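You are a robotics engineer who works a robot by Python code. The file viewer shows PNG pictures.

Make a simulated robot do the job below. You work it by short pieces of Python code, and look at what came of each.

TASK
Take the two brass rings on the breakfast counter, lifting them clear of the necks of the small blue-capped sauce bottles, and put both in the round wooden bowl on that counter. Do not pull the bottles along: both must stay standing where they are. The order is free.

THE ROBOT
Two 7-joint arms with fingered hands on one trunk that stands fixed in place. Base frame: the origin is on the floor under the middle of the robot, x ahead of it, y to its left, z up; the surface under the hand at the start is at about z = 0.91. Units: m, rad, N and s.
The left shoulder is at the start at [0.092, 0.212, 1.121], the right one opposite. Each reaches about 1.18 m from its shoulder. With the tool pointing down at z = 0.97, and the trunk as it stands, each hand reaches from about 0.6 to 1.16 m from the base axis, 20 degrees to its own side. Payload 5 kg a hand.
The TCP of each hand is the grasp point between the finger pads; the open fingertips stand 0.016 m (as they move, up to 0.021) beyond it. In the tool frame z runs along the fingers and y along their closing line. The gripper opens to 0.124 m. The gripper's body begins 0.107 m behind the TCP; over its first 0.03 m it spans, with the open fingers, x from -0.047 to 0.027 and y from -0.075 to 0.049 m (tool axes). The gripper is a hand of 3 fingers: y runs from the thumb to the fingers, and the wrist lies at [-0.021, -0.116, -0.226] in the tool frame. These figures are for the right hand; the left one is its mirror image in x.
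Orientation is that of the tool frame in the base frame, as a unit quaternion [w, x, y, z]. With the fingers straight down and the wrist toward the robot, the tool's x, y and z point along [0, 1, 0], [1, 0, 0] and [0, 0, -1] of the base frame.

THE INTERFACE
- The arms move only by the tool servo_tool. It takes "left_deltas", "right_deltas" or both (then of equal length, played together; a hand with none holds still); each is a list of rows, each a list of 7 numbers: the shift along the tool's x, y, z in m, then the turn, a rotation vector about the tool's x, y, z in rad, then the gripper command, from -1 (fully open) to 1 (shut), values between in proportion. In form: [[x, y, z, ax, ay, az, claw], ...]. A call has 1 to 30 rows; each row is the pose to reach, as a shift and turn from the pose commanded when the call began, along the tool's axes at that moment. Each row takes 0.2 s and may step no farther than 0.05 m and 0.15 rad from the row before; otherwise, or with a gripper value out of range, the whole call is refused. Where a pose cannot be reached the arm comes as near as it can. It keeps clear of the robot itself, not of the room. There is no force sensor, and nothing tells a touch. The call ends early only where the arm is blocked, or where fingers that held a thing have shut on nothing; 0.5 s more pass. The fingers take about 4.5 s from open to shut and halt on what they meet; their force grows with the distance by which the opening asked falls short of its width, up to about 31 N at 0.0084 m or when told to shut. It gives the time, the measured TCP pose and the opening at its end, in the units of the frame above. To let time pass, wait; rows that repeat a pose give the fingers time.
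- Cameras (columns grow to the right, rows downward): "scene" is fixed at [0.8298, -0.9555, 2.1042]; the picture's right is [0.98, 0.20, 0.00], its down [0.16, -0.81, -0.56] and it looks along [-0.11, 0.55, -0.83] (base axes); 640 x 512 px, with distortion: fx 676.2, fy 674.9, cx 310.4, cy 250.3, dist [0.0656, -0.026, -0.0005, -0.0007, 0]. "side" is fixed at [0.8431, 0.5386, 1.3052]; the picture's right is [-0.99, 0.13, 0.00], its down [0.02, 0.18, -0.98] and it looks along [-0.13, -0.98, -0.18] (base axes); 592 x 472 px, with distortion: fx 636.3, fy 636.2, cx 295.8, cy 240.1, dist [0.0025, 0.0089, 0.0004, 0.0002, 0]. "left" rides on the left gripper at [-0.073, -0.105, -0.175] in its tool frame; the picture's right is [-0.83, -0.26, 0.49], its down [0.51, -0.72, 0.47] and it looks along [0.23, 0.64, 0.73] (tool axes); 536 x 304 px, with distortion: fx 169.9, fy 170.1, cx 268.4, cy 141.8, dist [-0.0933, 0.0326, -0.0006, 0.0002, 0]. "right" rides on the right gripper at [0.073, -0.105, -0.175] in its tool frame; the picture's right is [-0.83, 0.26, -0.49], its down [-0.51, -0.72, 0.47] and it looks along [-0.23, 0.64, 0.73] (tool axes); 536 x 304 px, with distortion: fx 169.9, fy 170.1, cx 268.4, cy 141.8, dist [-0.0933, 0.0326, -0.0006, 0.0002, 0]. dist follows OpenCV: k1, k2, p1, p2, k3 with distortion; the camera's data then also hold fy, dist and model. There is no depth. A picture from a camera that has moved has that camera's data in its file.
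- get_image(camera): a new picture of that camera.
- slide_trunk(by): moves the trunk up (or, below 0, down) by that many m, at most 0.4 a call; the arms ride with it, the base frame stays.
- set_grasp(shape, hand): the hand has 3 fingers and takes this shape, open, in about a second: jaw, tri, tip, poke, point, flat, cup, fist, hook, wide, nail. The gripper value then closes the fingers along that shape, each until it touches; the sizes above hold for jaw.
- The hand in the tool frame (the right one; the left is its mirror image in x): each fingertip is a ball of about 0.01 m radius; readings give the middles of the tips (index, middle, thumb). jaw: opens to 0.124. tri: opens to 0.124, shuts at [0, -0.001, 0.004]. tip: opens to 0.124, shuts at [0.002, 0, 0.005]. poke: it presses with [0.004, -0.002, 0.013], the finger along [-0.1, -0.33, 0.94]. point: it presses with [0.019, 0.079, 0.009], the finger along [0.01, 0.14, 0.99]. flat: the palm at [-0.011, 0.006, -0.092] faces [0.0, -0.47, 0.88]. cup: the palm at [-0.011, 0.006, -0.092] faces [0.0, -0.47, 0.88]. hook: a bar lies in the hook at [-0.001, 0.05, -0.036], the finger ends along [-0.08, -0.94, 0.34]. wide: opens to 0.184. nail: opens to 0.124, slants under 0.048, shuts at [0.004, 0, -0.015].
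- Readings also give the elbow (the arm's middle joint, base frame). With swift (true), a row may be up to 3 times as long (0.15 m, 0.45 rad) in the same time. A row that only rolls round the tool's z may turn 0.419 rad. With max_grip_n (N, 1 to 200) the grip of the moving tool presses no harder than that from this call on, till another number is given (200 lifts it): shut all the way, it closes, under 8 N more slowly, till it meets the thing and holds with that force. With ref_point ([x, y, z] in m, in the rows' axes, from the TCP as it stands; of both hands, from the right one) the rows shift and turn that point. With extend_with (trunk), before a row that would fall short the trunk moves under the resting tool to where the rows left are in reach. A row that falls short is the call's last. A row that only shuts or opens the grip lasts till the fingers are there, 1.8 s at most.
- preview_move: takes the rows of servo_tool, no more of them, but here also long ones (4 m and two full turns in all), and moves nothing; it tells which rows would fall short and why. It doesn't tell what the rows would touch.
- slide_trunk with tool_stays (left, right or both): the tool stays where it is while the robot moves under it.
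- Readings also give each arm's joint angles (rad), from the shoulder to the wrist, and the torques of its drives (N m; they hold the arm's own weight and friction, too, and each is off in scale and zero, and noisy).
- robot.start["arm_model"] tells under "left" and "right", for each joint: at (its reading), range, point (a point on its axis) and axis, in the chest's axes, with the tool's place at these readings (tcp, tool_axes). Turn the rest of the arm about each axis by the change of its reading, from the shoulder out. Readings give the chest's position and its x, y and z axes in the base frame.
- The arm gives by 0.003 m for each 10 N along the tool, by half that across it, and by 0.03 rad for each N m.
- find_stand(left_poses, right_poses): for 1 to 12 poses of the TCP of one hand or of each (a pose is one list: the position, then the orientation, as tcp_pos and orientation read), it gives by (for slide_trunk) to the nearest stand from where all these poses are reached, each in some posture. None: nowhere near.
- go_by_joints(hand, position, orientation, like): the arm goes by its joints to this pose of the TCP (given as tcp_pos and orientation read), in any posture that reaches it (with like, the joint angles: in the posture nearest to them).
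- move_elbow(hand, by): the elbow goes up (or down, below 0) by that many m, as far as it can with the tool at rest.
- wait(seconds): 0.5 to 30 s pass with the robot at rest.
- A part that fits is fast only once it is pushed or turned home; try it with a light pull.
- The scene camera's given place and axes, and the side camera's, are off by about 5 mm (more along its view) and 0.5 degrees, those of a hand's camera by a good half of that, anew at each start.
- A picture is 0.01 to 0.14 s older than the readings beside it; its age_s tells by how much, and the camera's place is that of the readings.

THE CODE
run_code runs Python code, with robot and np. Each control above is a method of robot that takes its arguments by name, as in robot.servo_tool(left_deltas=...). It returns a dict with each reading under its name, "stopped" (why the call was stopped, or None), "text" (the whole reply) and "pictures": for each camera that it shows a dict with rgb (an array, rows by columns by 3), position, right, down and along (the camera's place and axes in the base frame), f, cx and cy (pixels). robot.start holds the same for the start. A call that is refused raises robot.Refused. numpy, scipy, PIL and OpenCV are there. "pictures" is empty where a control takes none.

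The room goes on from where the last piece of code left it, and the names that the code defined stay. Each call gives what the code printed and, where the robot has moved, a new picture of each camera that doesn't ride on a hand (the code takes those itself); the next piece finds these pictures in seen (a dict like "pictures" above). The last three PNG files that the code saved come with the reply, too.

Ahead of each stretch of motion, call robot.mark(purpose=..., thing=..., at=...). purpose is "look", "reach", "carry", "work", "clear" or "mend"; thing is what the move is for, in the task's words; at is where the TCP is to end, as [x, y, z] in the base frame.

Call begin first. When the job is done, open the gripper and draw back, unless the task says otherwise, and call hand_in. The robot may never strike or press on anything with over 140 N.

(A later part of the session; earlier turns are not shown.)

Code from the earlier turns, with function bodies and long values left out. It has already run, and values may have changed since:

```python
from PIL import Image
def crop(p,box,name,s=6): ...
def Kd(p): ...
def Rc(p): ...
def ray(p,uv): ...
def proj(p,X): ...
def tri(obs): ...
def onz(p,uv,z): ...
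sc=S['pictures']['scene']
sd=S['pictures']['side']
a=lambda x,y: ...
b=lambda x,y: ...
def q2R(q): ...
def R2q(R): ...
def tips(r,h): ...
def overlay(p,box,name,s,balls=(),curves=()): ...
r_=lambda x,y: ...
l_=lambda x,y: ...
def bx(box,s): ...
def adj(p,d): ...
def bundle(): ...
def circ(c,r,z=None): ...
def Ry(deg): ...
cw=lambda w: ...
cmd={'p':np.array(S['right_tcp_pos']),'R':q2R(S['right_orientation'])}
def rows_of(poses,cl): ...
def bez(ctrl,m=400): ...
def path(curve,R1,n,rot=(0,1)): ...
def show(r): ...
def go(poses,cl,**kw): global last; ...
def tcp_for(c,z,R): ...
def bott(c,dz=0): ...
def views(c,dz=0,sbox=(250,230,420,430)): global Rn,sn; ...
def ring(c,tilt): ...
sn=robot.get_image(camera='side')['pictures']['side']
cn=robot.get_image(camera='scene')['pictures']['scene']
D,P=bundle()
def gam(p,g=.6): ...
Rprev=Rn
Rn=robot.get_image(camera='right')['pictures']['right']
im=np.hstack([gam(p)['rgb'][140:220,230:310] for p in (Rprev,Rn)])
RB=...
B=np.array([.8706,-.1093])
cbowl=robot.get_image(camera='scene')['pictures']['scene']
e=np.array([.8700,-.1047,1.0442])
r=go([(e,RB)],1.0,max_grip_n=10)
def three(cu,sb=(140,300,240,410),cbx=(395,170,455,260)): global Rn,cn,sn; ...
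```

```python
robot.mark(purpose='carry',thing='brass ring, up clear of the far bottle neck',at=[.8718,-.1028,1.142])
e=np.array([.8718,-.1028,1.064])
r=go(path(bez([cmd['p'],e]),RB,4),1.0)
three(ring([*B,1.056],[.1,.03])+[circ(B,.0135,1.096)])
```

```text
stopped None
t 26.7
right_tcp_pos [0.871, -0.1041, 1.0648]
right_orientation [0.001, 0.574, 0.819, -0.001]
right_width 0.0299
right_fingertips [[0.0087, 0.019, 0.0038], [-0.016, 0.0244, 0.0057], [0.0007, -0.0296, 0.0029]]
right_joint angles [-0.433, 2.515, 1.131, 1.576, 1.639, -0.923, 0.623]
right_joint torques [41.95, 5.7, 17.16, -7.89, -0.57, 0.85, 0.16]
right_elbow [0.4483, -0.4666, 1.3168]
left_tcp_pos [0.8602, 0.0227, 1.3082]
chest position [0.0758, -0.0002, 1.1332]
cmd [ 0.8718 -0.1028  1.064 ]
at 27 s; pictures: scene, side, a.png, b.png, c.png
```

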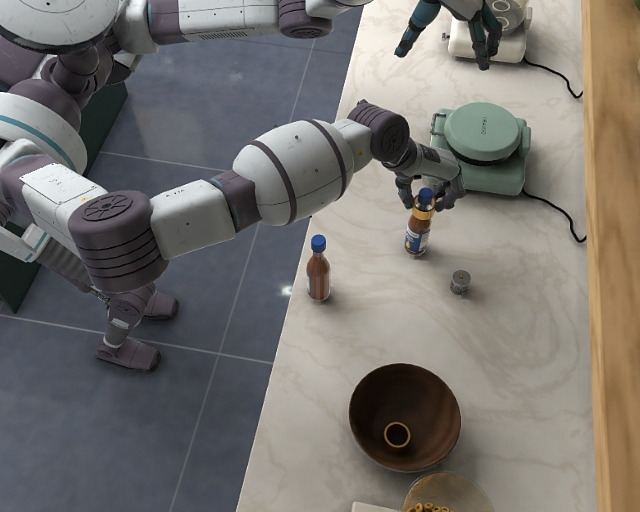

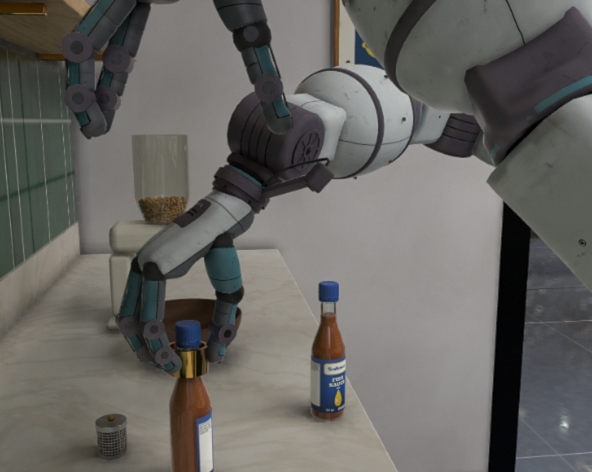

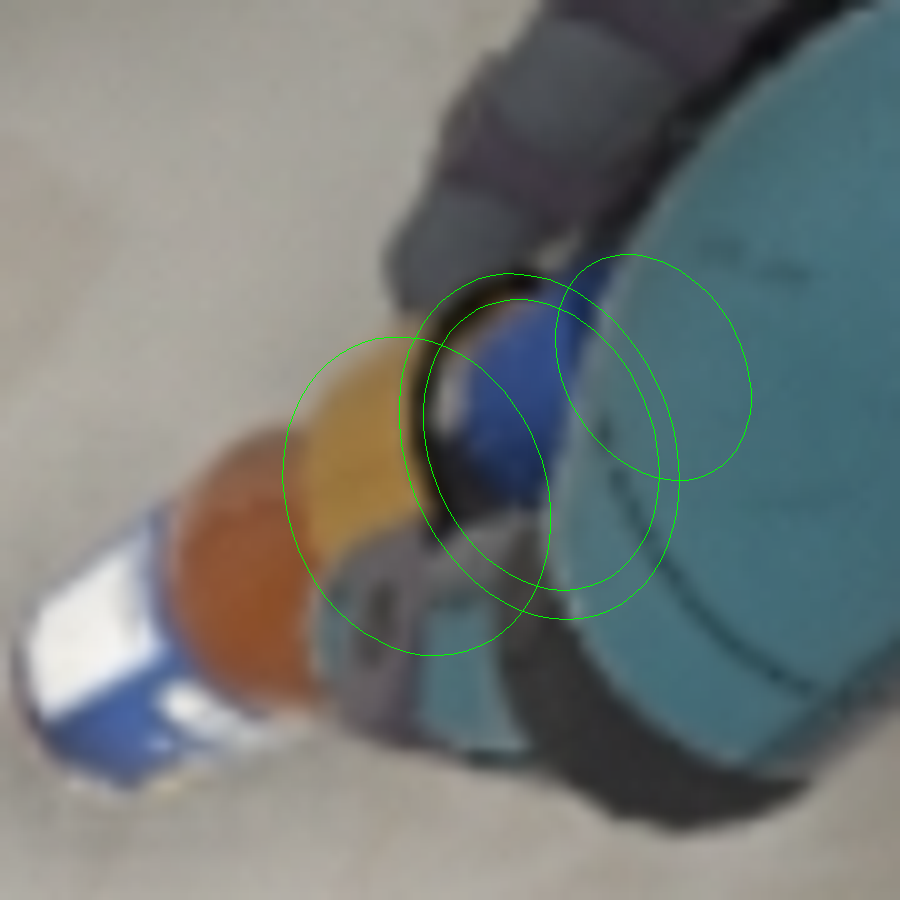

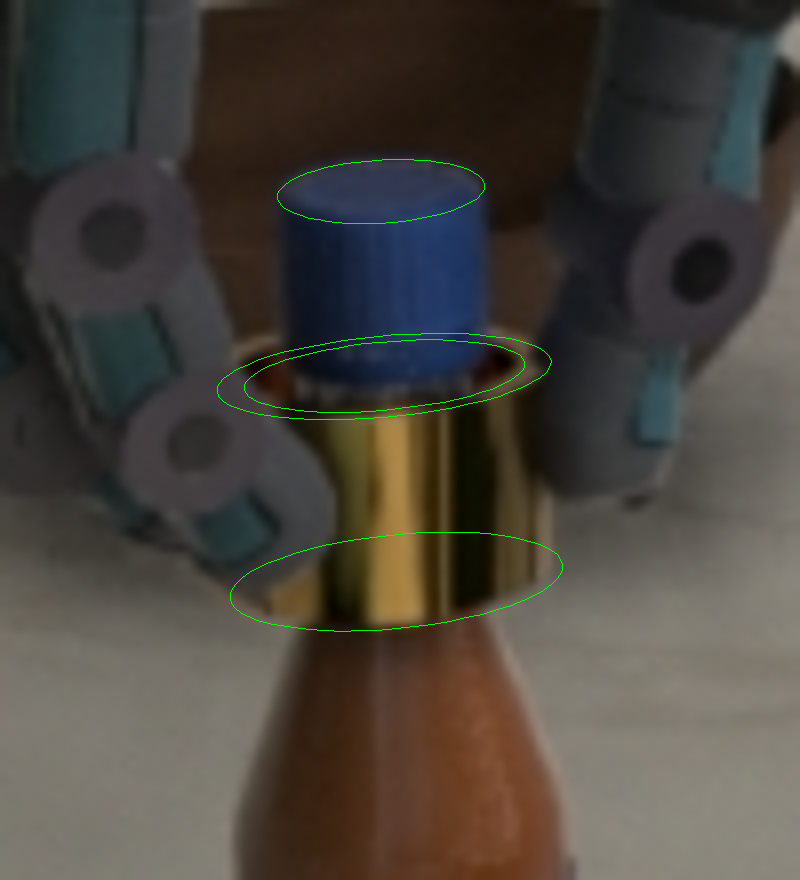

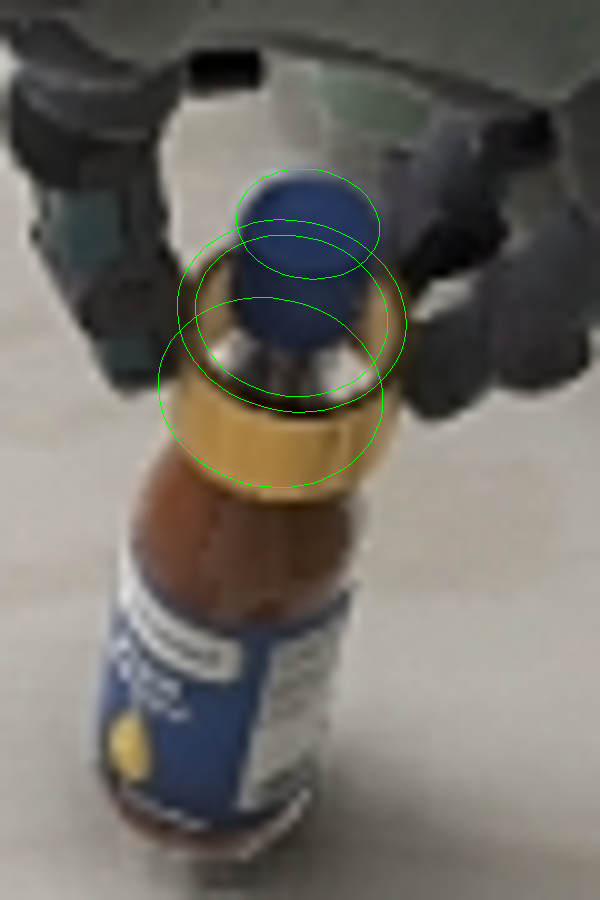

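```python
e=np.array([.8712,-.1025,1.142])
ps=path(np.vstack([bez([cmd['p'],[e[0],e[1],1.072]],40),bez([[e[0],e[1],1.0721],e])]),RB,10)
pv=robot.preview_move(right_deltas=rows_of(ps,1.0))['text'];print(pv)
if pv.startswith('every row'): r=go(ps,1.0)
sn=robot.get_image(camera='side')['pictures']['side']
overlay(adj(sn,D['side']),(120,230,260,400),'a.png',6,(),ring([*B,1.134],[.1,0])+[circ(B,.0135,1.096)])
c_=adj(gam(cbowl),D['scene']);r1=onz(c_,(396.7,434.2),.943);print(r1)
overlay(c_,(340,355,470,480),'b.png',7,(),[circ(r1,.022),circ(r1,.022,.915),circ([.887,-.483],.022,.915)])
```

```text
every row is in reach
right fingertips at the last pose, as now bent (base frame): [[0.887, -0.088, 1.138], [0.901, -0.109, 1.137], [0.844, -0.112, 1.139]]
stopped None
t 29.0
right_tcp_pos [0.8707, -0.1015, 1.1419]
right_orientation [0.0, 0.574, 0.819, 0.0]
right_width 0.0306
right_fingertips [[0.009, 0.0193, 0.0029], [-0.016, 0.0244, 0.0057], [0.0007, -0.0296, 0.0029]]
right_joint angles [-0.374, 2.538, 1.189, 1.501, 1.731, -1.023, 0.548]
right_joint torques [42.02, 4.9, 16.43, -9.18, -0.38, 0.97, -0.03]
right_elbow [0.4418, -0.4555, 1.345]
left_tcp_pos [0.8602, 0.0226, 1.3082]
chest position [0.0759, -0.0003, 1.1327]
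cmd [ 0.8712 -0.1025  1.142 ]
[ 0.8848 -0.5321  0.943 ]
at 29 s; pictures: scene, side, a.png, b.png
```

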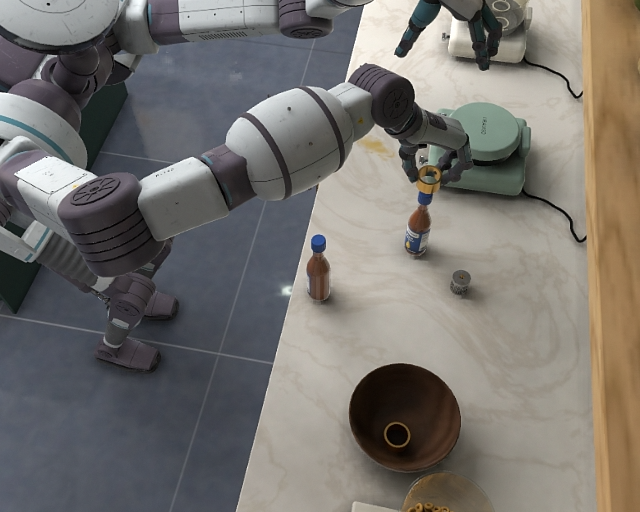

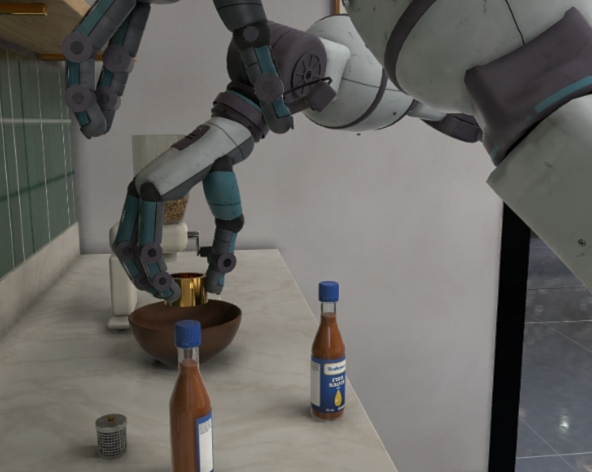

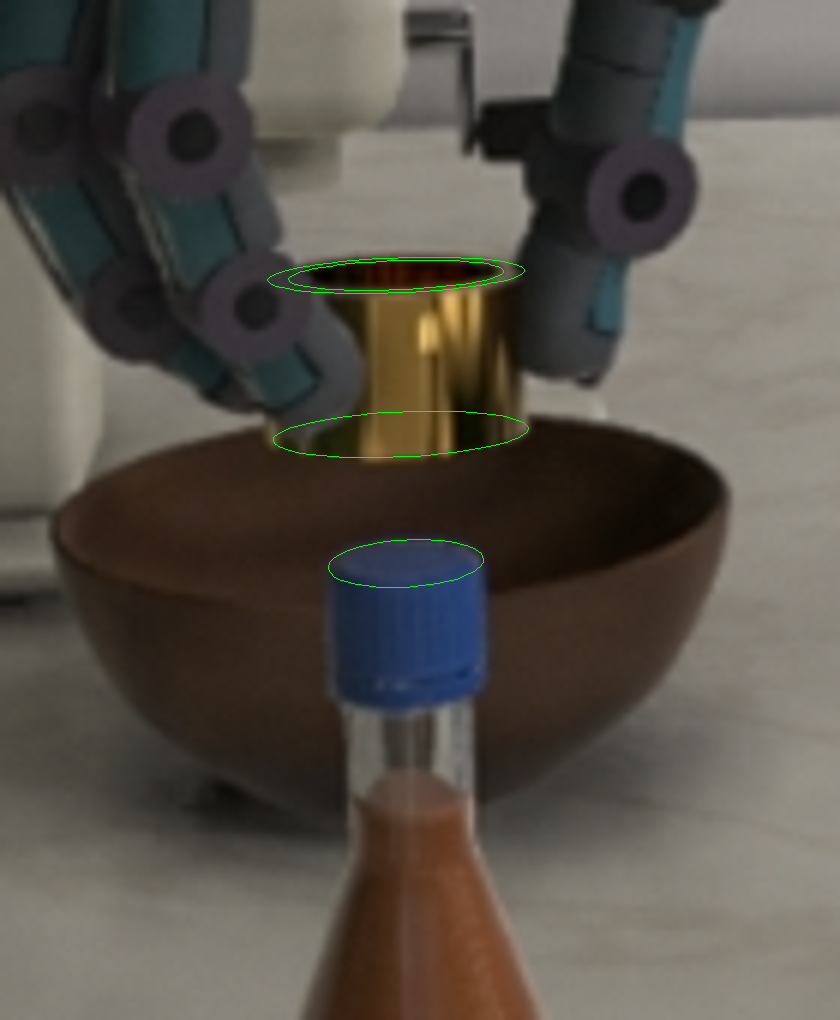

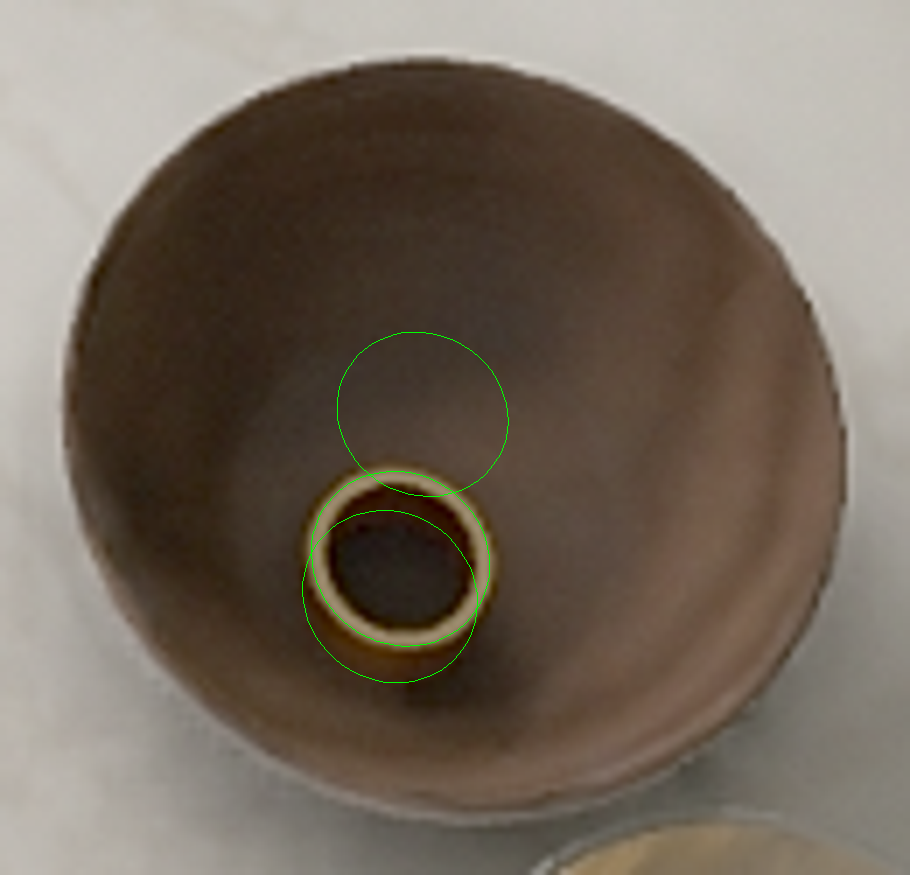

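```python
e=np.array([.888,-.476,.9385])
robot.mark(purpose='carry',thing='second brass ring, into the wooden bowl',at=e.tolist())
ps=path(bez([cmd['p'],cmd['p']+[0,-.12,.015],[.888,-.472,1.16],[.888,-.474,1.08],e+[0,0,.003]]),Ry(0),20,rot=(.1,.7))+[(e,Ry(0))]
r=go(ps,1.0)
Rn=robot.get_image(camera='right')['pictures']['right']
crop(gam(Rn),(170,80,390,290),'a.png',5)
crop(gam(robot.get_image(camera='scene')['pictures']['scene']),(340,355,470,480),'b.png',7)
```

```text
stopped None
t 33.7
right_tcp_pos [0.889, -0.4754, 0.9385]
right_orientation [-0.002, 0.706, 0.708, -0.002]
right_width 0.0302
right_fingertips [[0.0095, 0.0187, 0.0049], [-0.016, 0.0244, 0.0057], [0.0004, -0.0276, 0.0027]]
right_joint angles [-0.534, 2.114, 1.011, 1.438, 1.55, -0.827, 0.449]
right_joint torques [36.06, 11.84, 18.5, -5.56, -0.28, 1.02, 0.15]
right_elbow [0.3465, -0.6053, 1.2233]
left_tcp_pos [0.8583, 0.0232, 1.3081]
chest position [0.0756, -0.0002, 1.1327]
cmd [ 0.888  -0.476   0.9385]
at 34 s; pictures: scene, side, a.png, b.png
```

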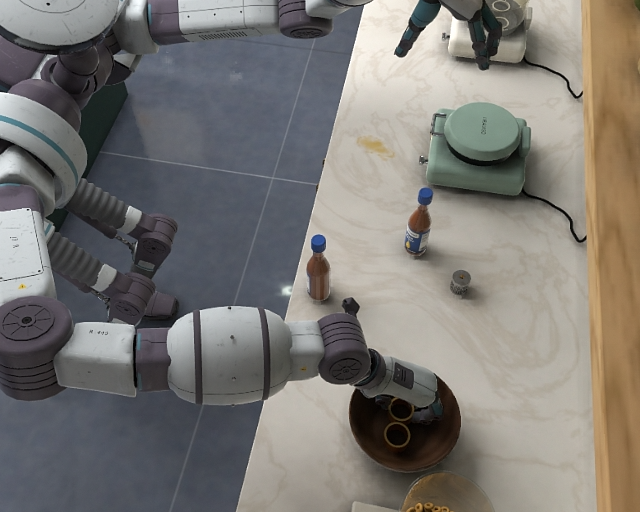

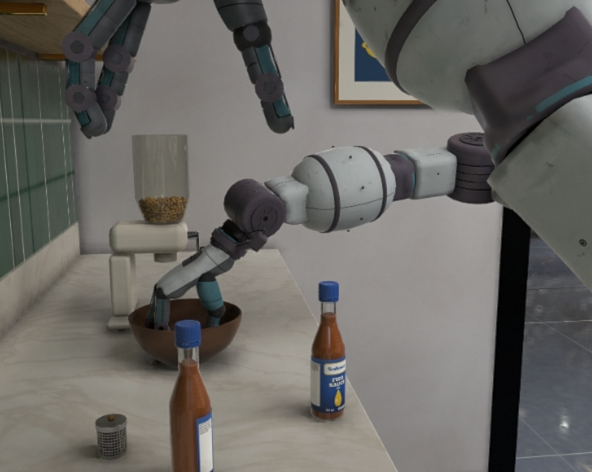

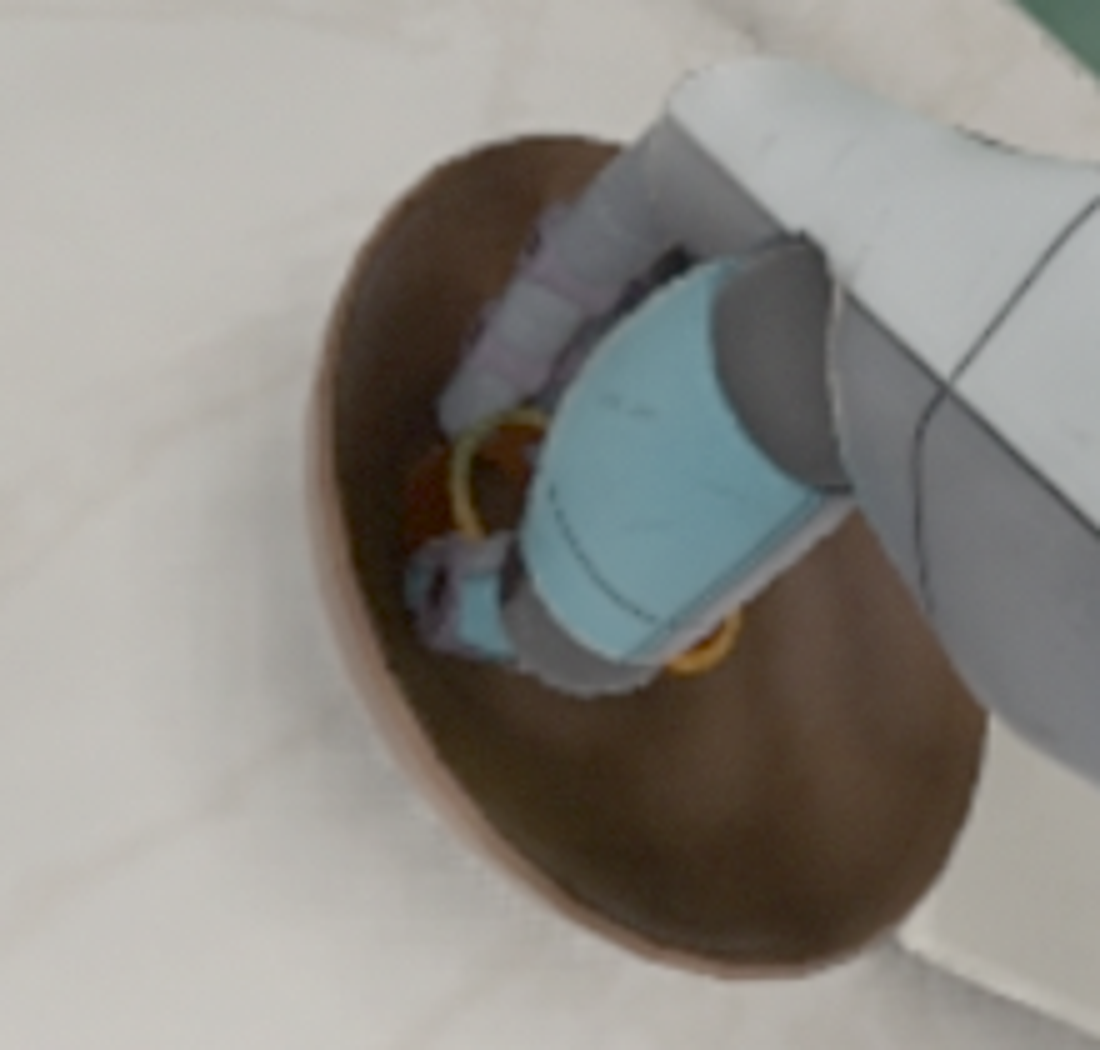

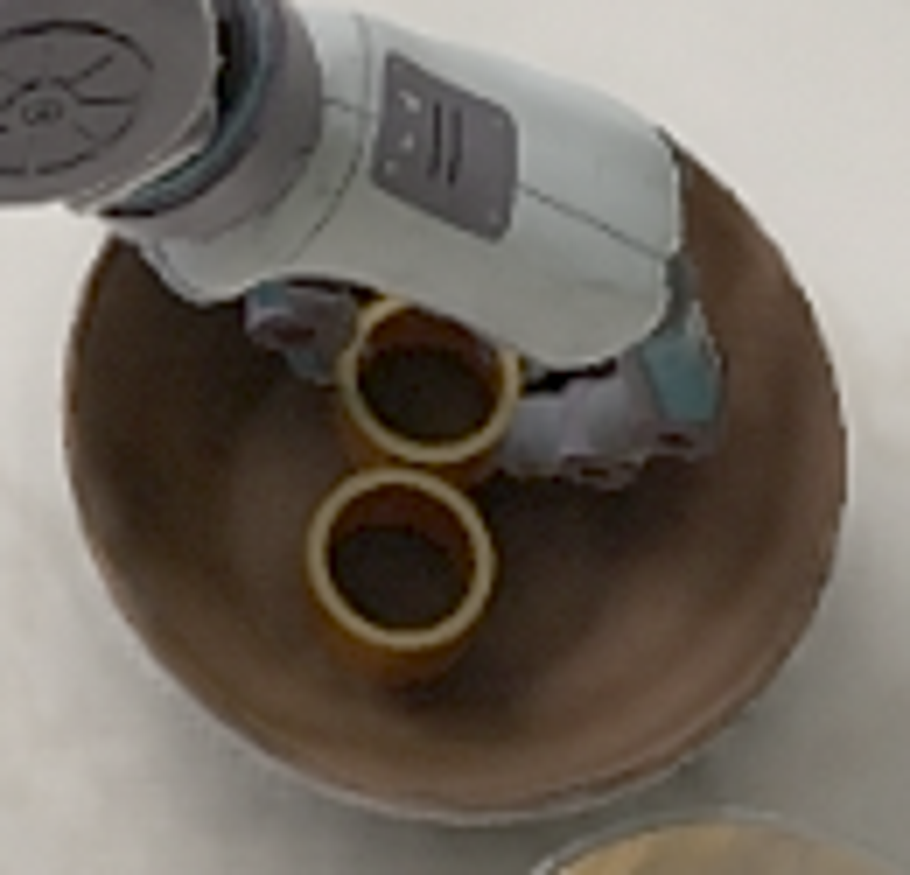

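```python
e=cmd['p'].copy();e2=np.array([.76,-.49,1.22])
robot.mark(purpose='clear',thing='brass rings in the wooden bowl',at=e2.tolist())
r=go([(e,Ry(0))],cw(.05))
if r['stopped'] is None and r['right_width']>.045:
    cv=np.vstack([bez([e,e+[0,0,.05]],40),bez([e+[0,0,.0501],e+[0,0,.2],e2])])
    ps=path(cv,Ry(0),18)
    r=go(ps,[cw(.05)]*6+np.linspace(cw(.05),-1,13)[1:].tolist())
cn=robot.get_image(camera='scene')['pictures']['scene'];sn=robot.get_image(camera='side')['pictures']['side']
Image.fromarray(np.hstack([p['rgb'][90:512,280:560] for p in (sc,cn)])).resize((1120,844),Image.BICUBIC).save('a.png')
Image.fromarray(np.hstack([p['rgb'][130:472,80:380] for p in (sd,sn)])).resize((1200,684),Image.BICUBIC).save('b.png')
```

```text
stopped None
t 35.4
right_tcp_pos [0.8884, -0.4766, 0.9413]
right_orientation [0.001, 0.707, 0.708, 0.001]
right_width 0.0513
right_fingertips [[0.008, 0.0316, 0.0036], [-0.0162, 0.0356, 0.0044], [0.0001, -0.0375, 0.0029]]
right_joint angles [-0.532, 2.114, 1.012, 1.435, 1.552, -0.829, 0.443]
right_joint torques [32.2, 13.55, 16.28, -2.74, 0.61, 0.52, 0.13]
right_elbow [0.3468, -0.6067, 1.2213]
left_tcp_pos [0.858, 0.0232, 1.3082]
chest position [0.0753, -0.0002, 1.1327]
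cmd [ 0.888  -0.476   0.9385]
stopped None
t 39.5
right_tcp_pos [0.7605, -0.4885, 1.2204]
right_orientation [0.001, 0.707, 0.708, 0.001]
right_width 0.1102
right_fingertips [[0.0097, 0.0633, 0.0044], [-0.0164, 0.0657, 0.0058], [0.0003, -0.0671, 0.0026]]
right_joint angles [-0.101, 1.997, 1.11, 1.555, 1.67, -1.314, 0.374]
right_joint torques [28.83, 23.87, 16.43, -5.74, -0.31, 0.98, -0.08]
right_elbow [0.2513, -0.6343, 1.2841]
left_tcp_pos [0.8586, 0.0231, 1.3079]
chest position [0.0758, 0.0002, 1.1329]
cmd [ 0.76 -0.49  1.22]
at 40 s; pictures: scene, side, a.png, b.png
```

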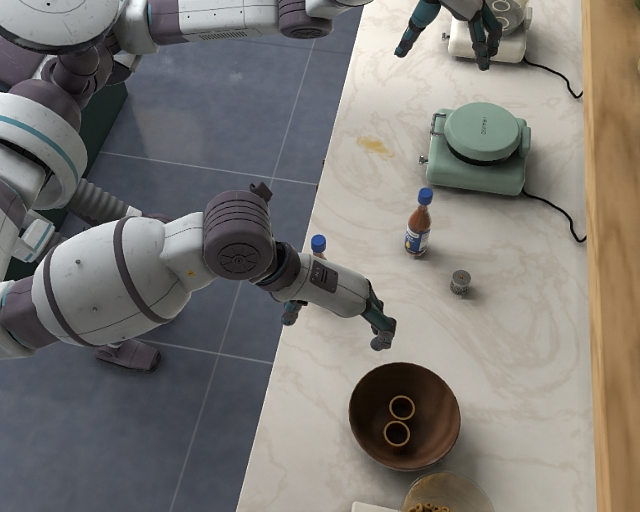

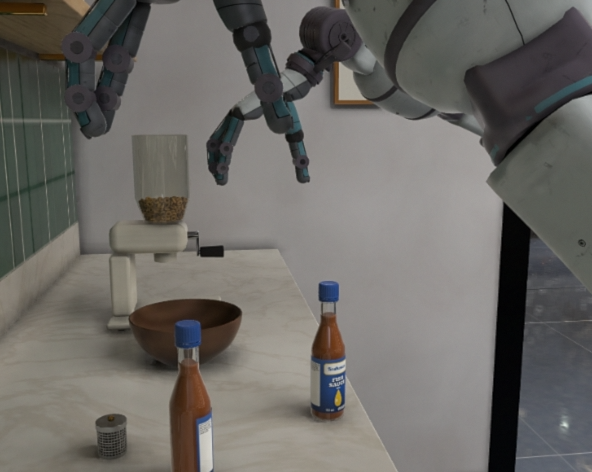

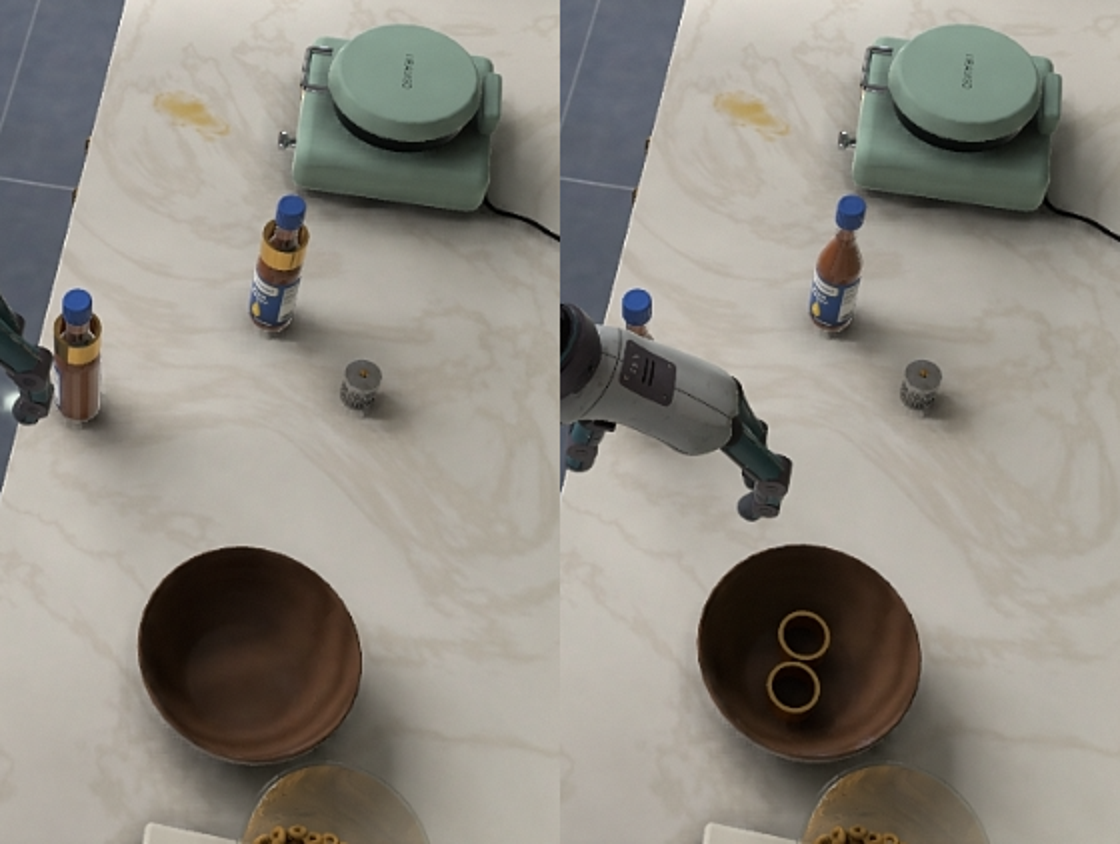

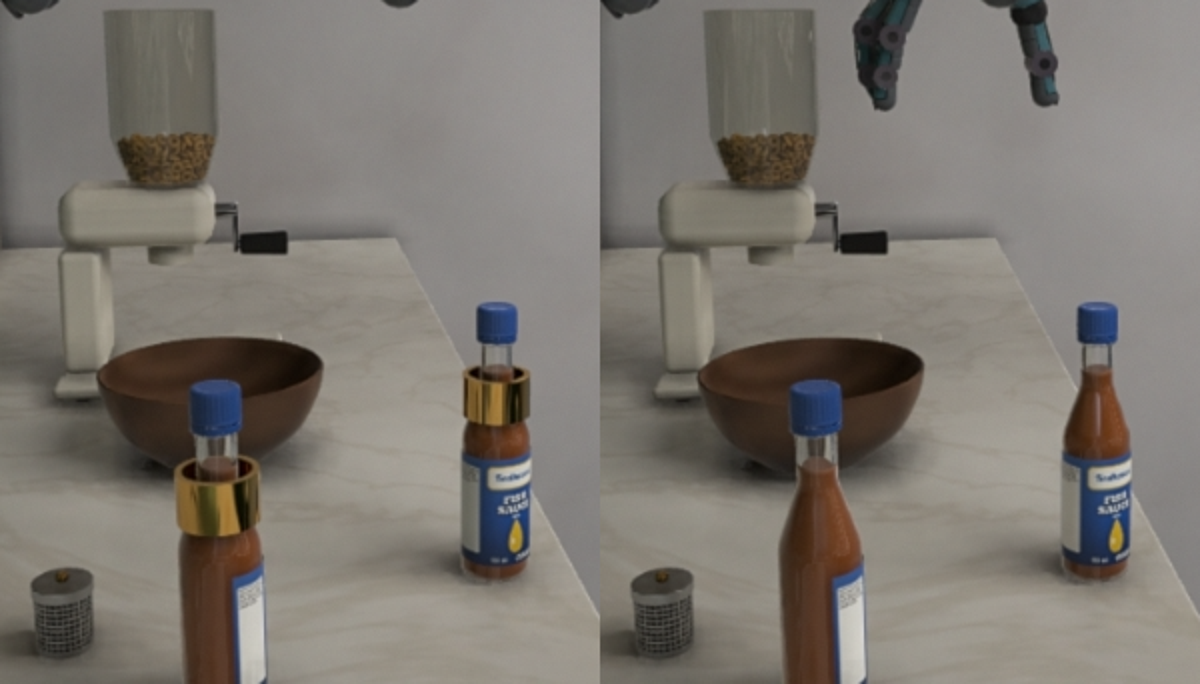

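Request:
hand_in()

```text
Handed in.
```

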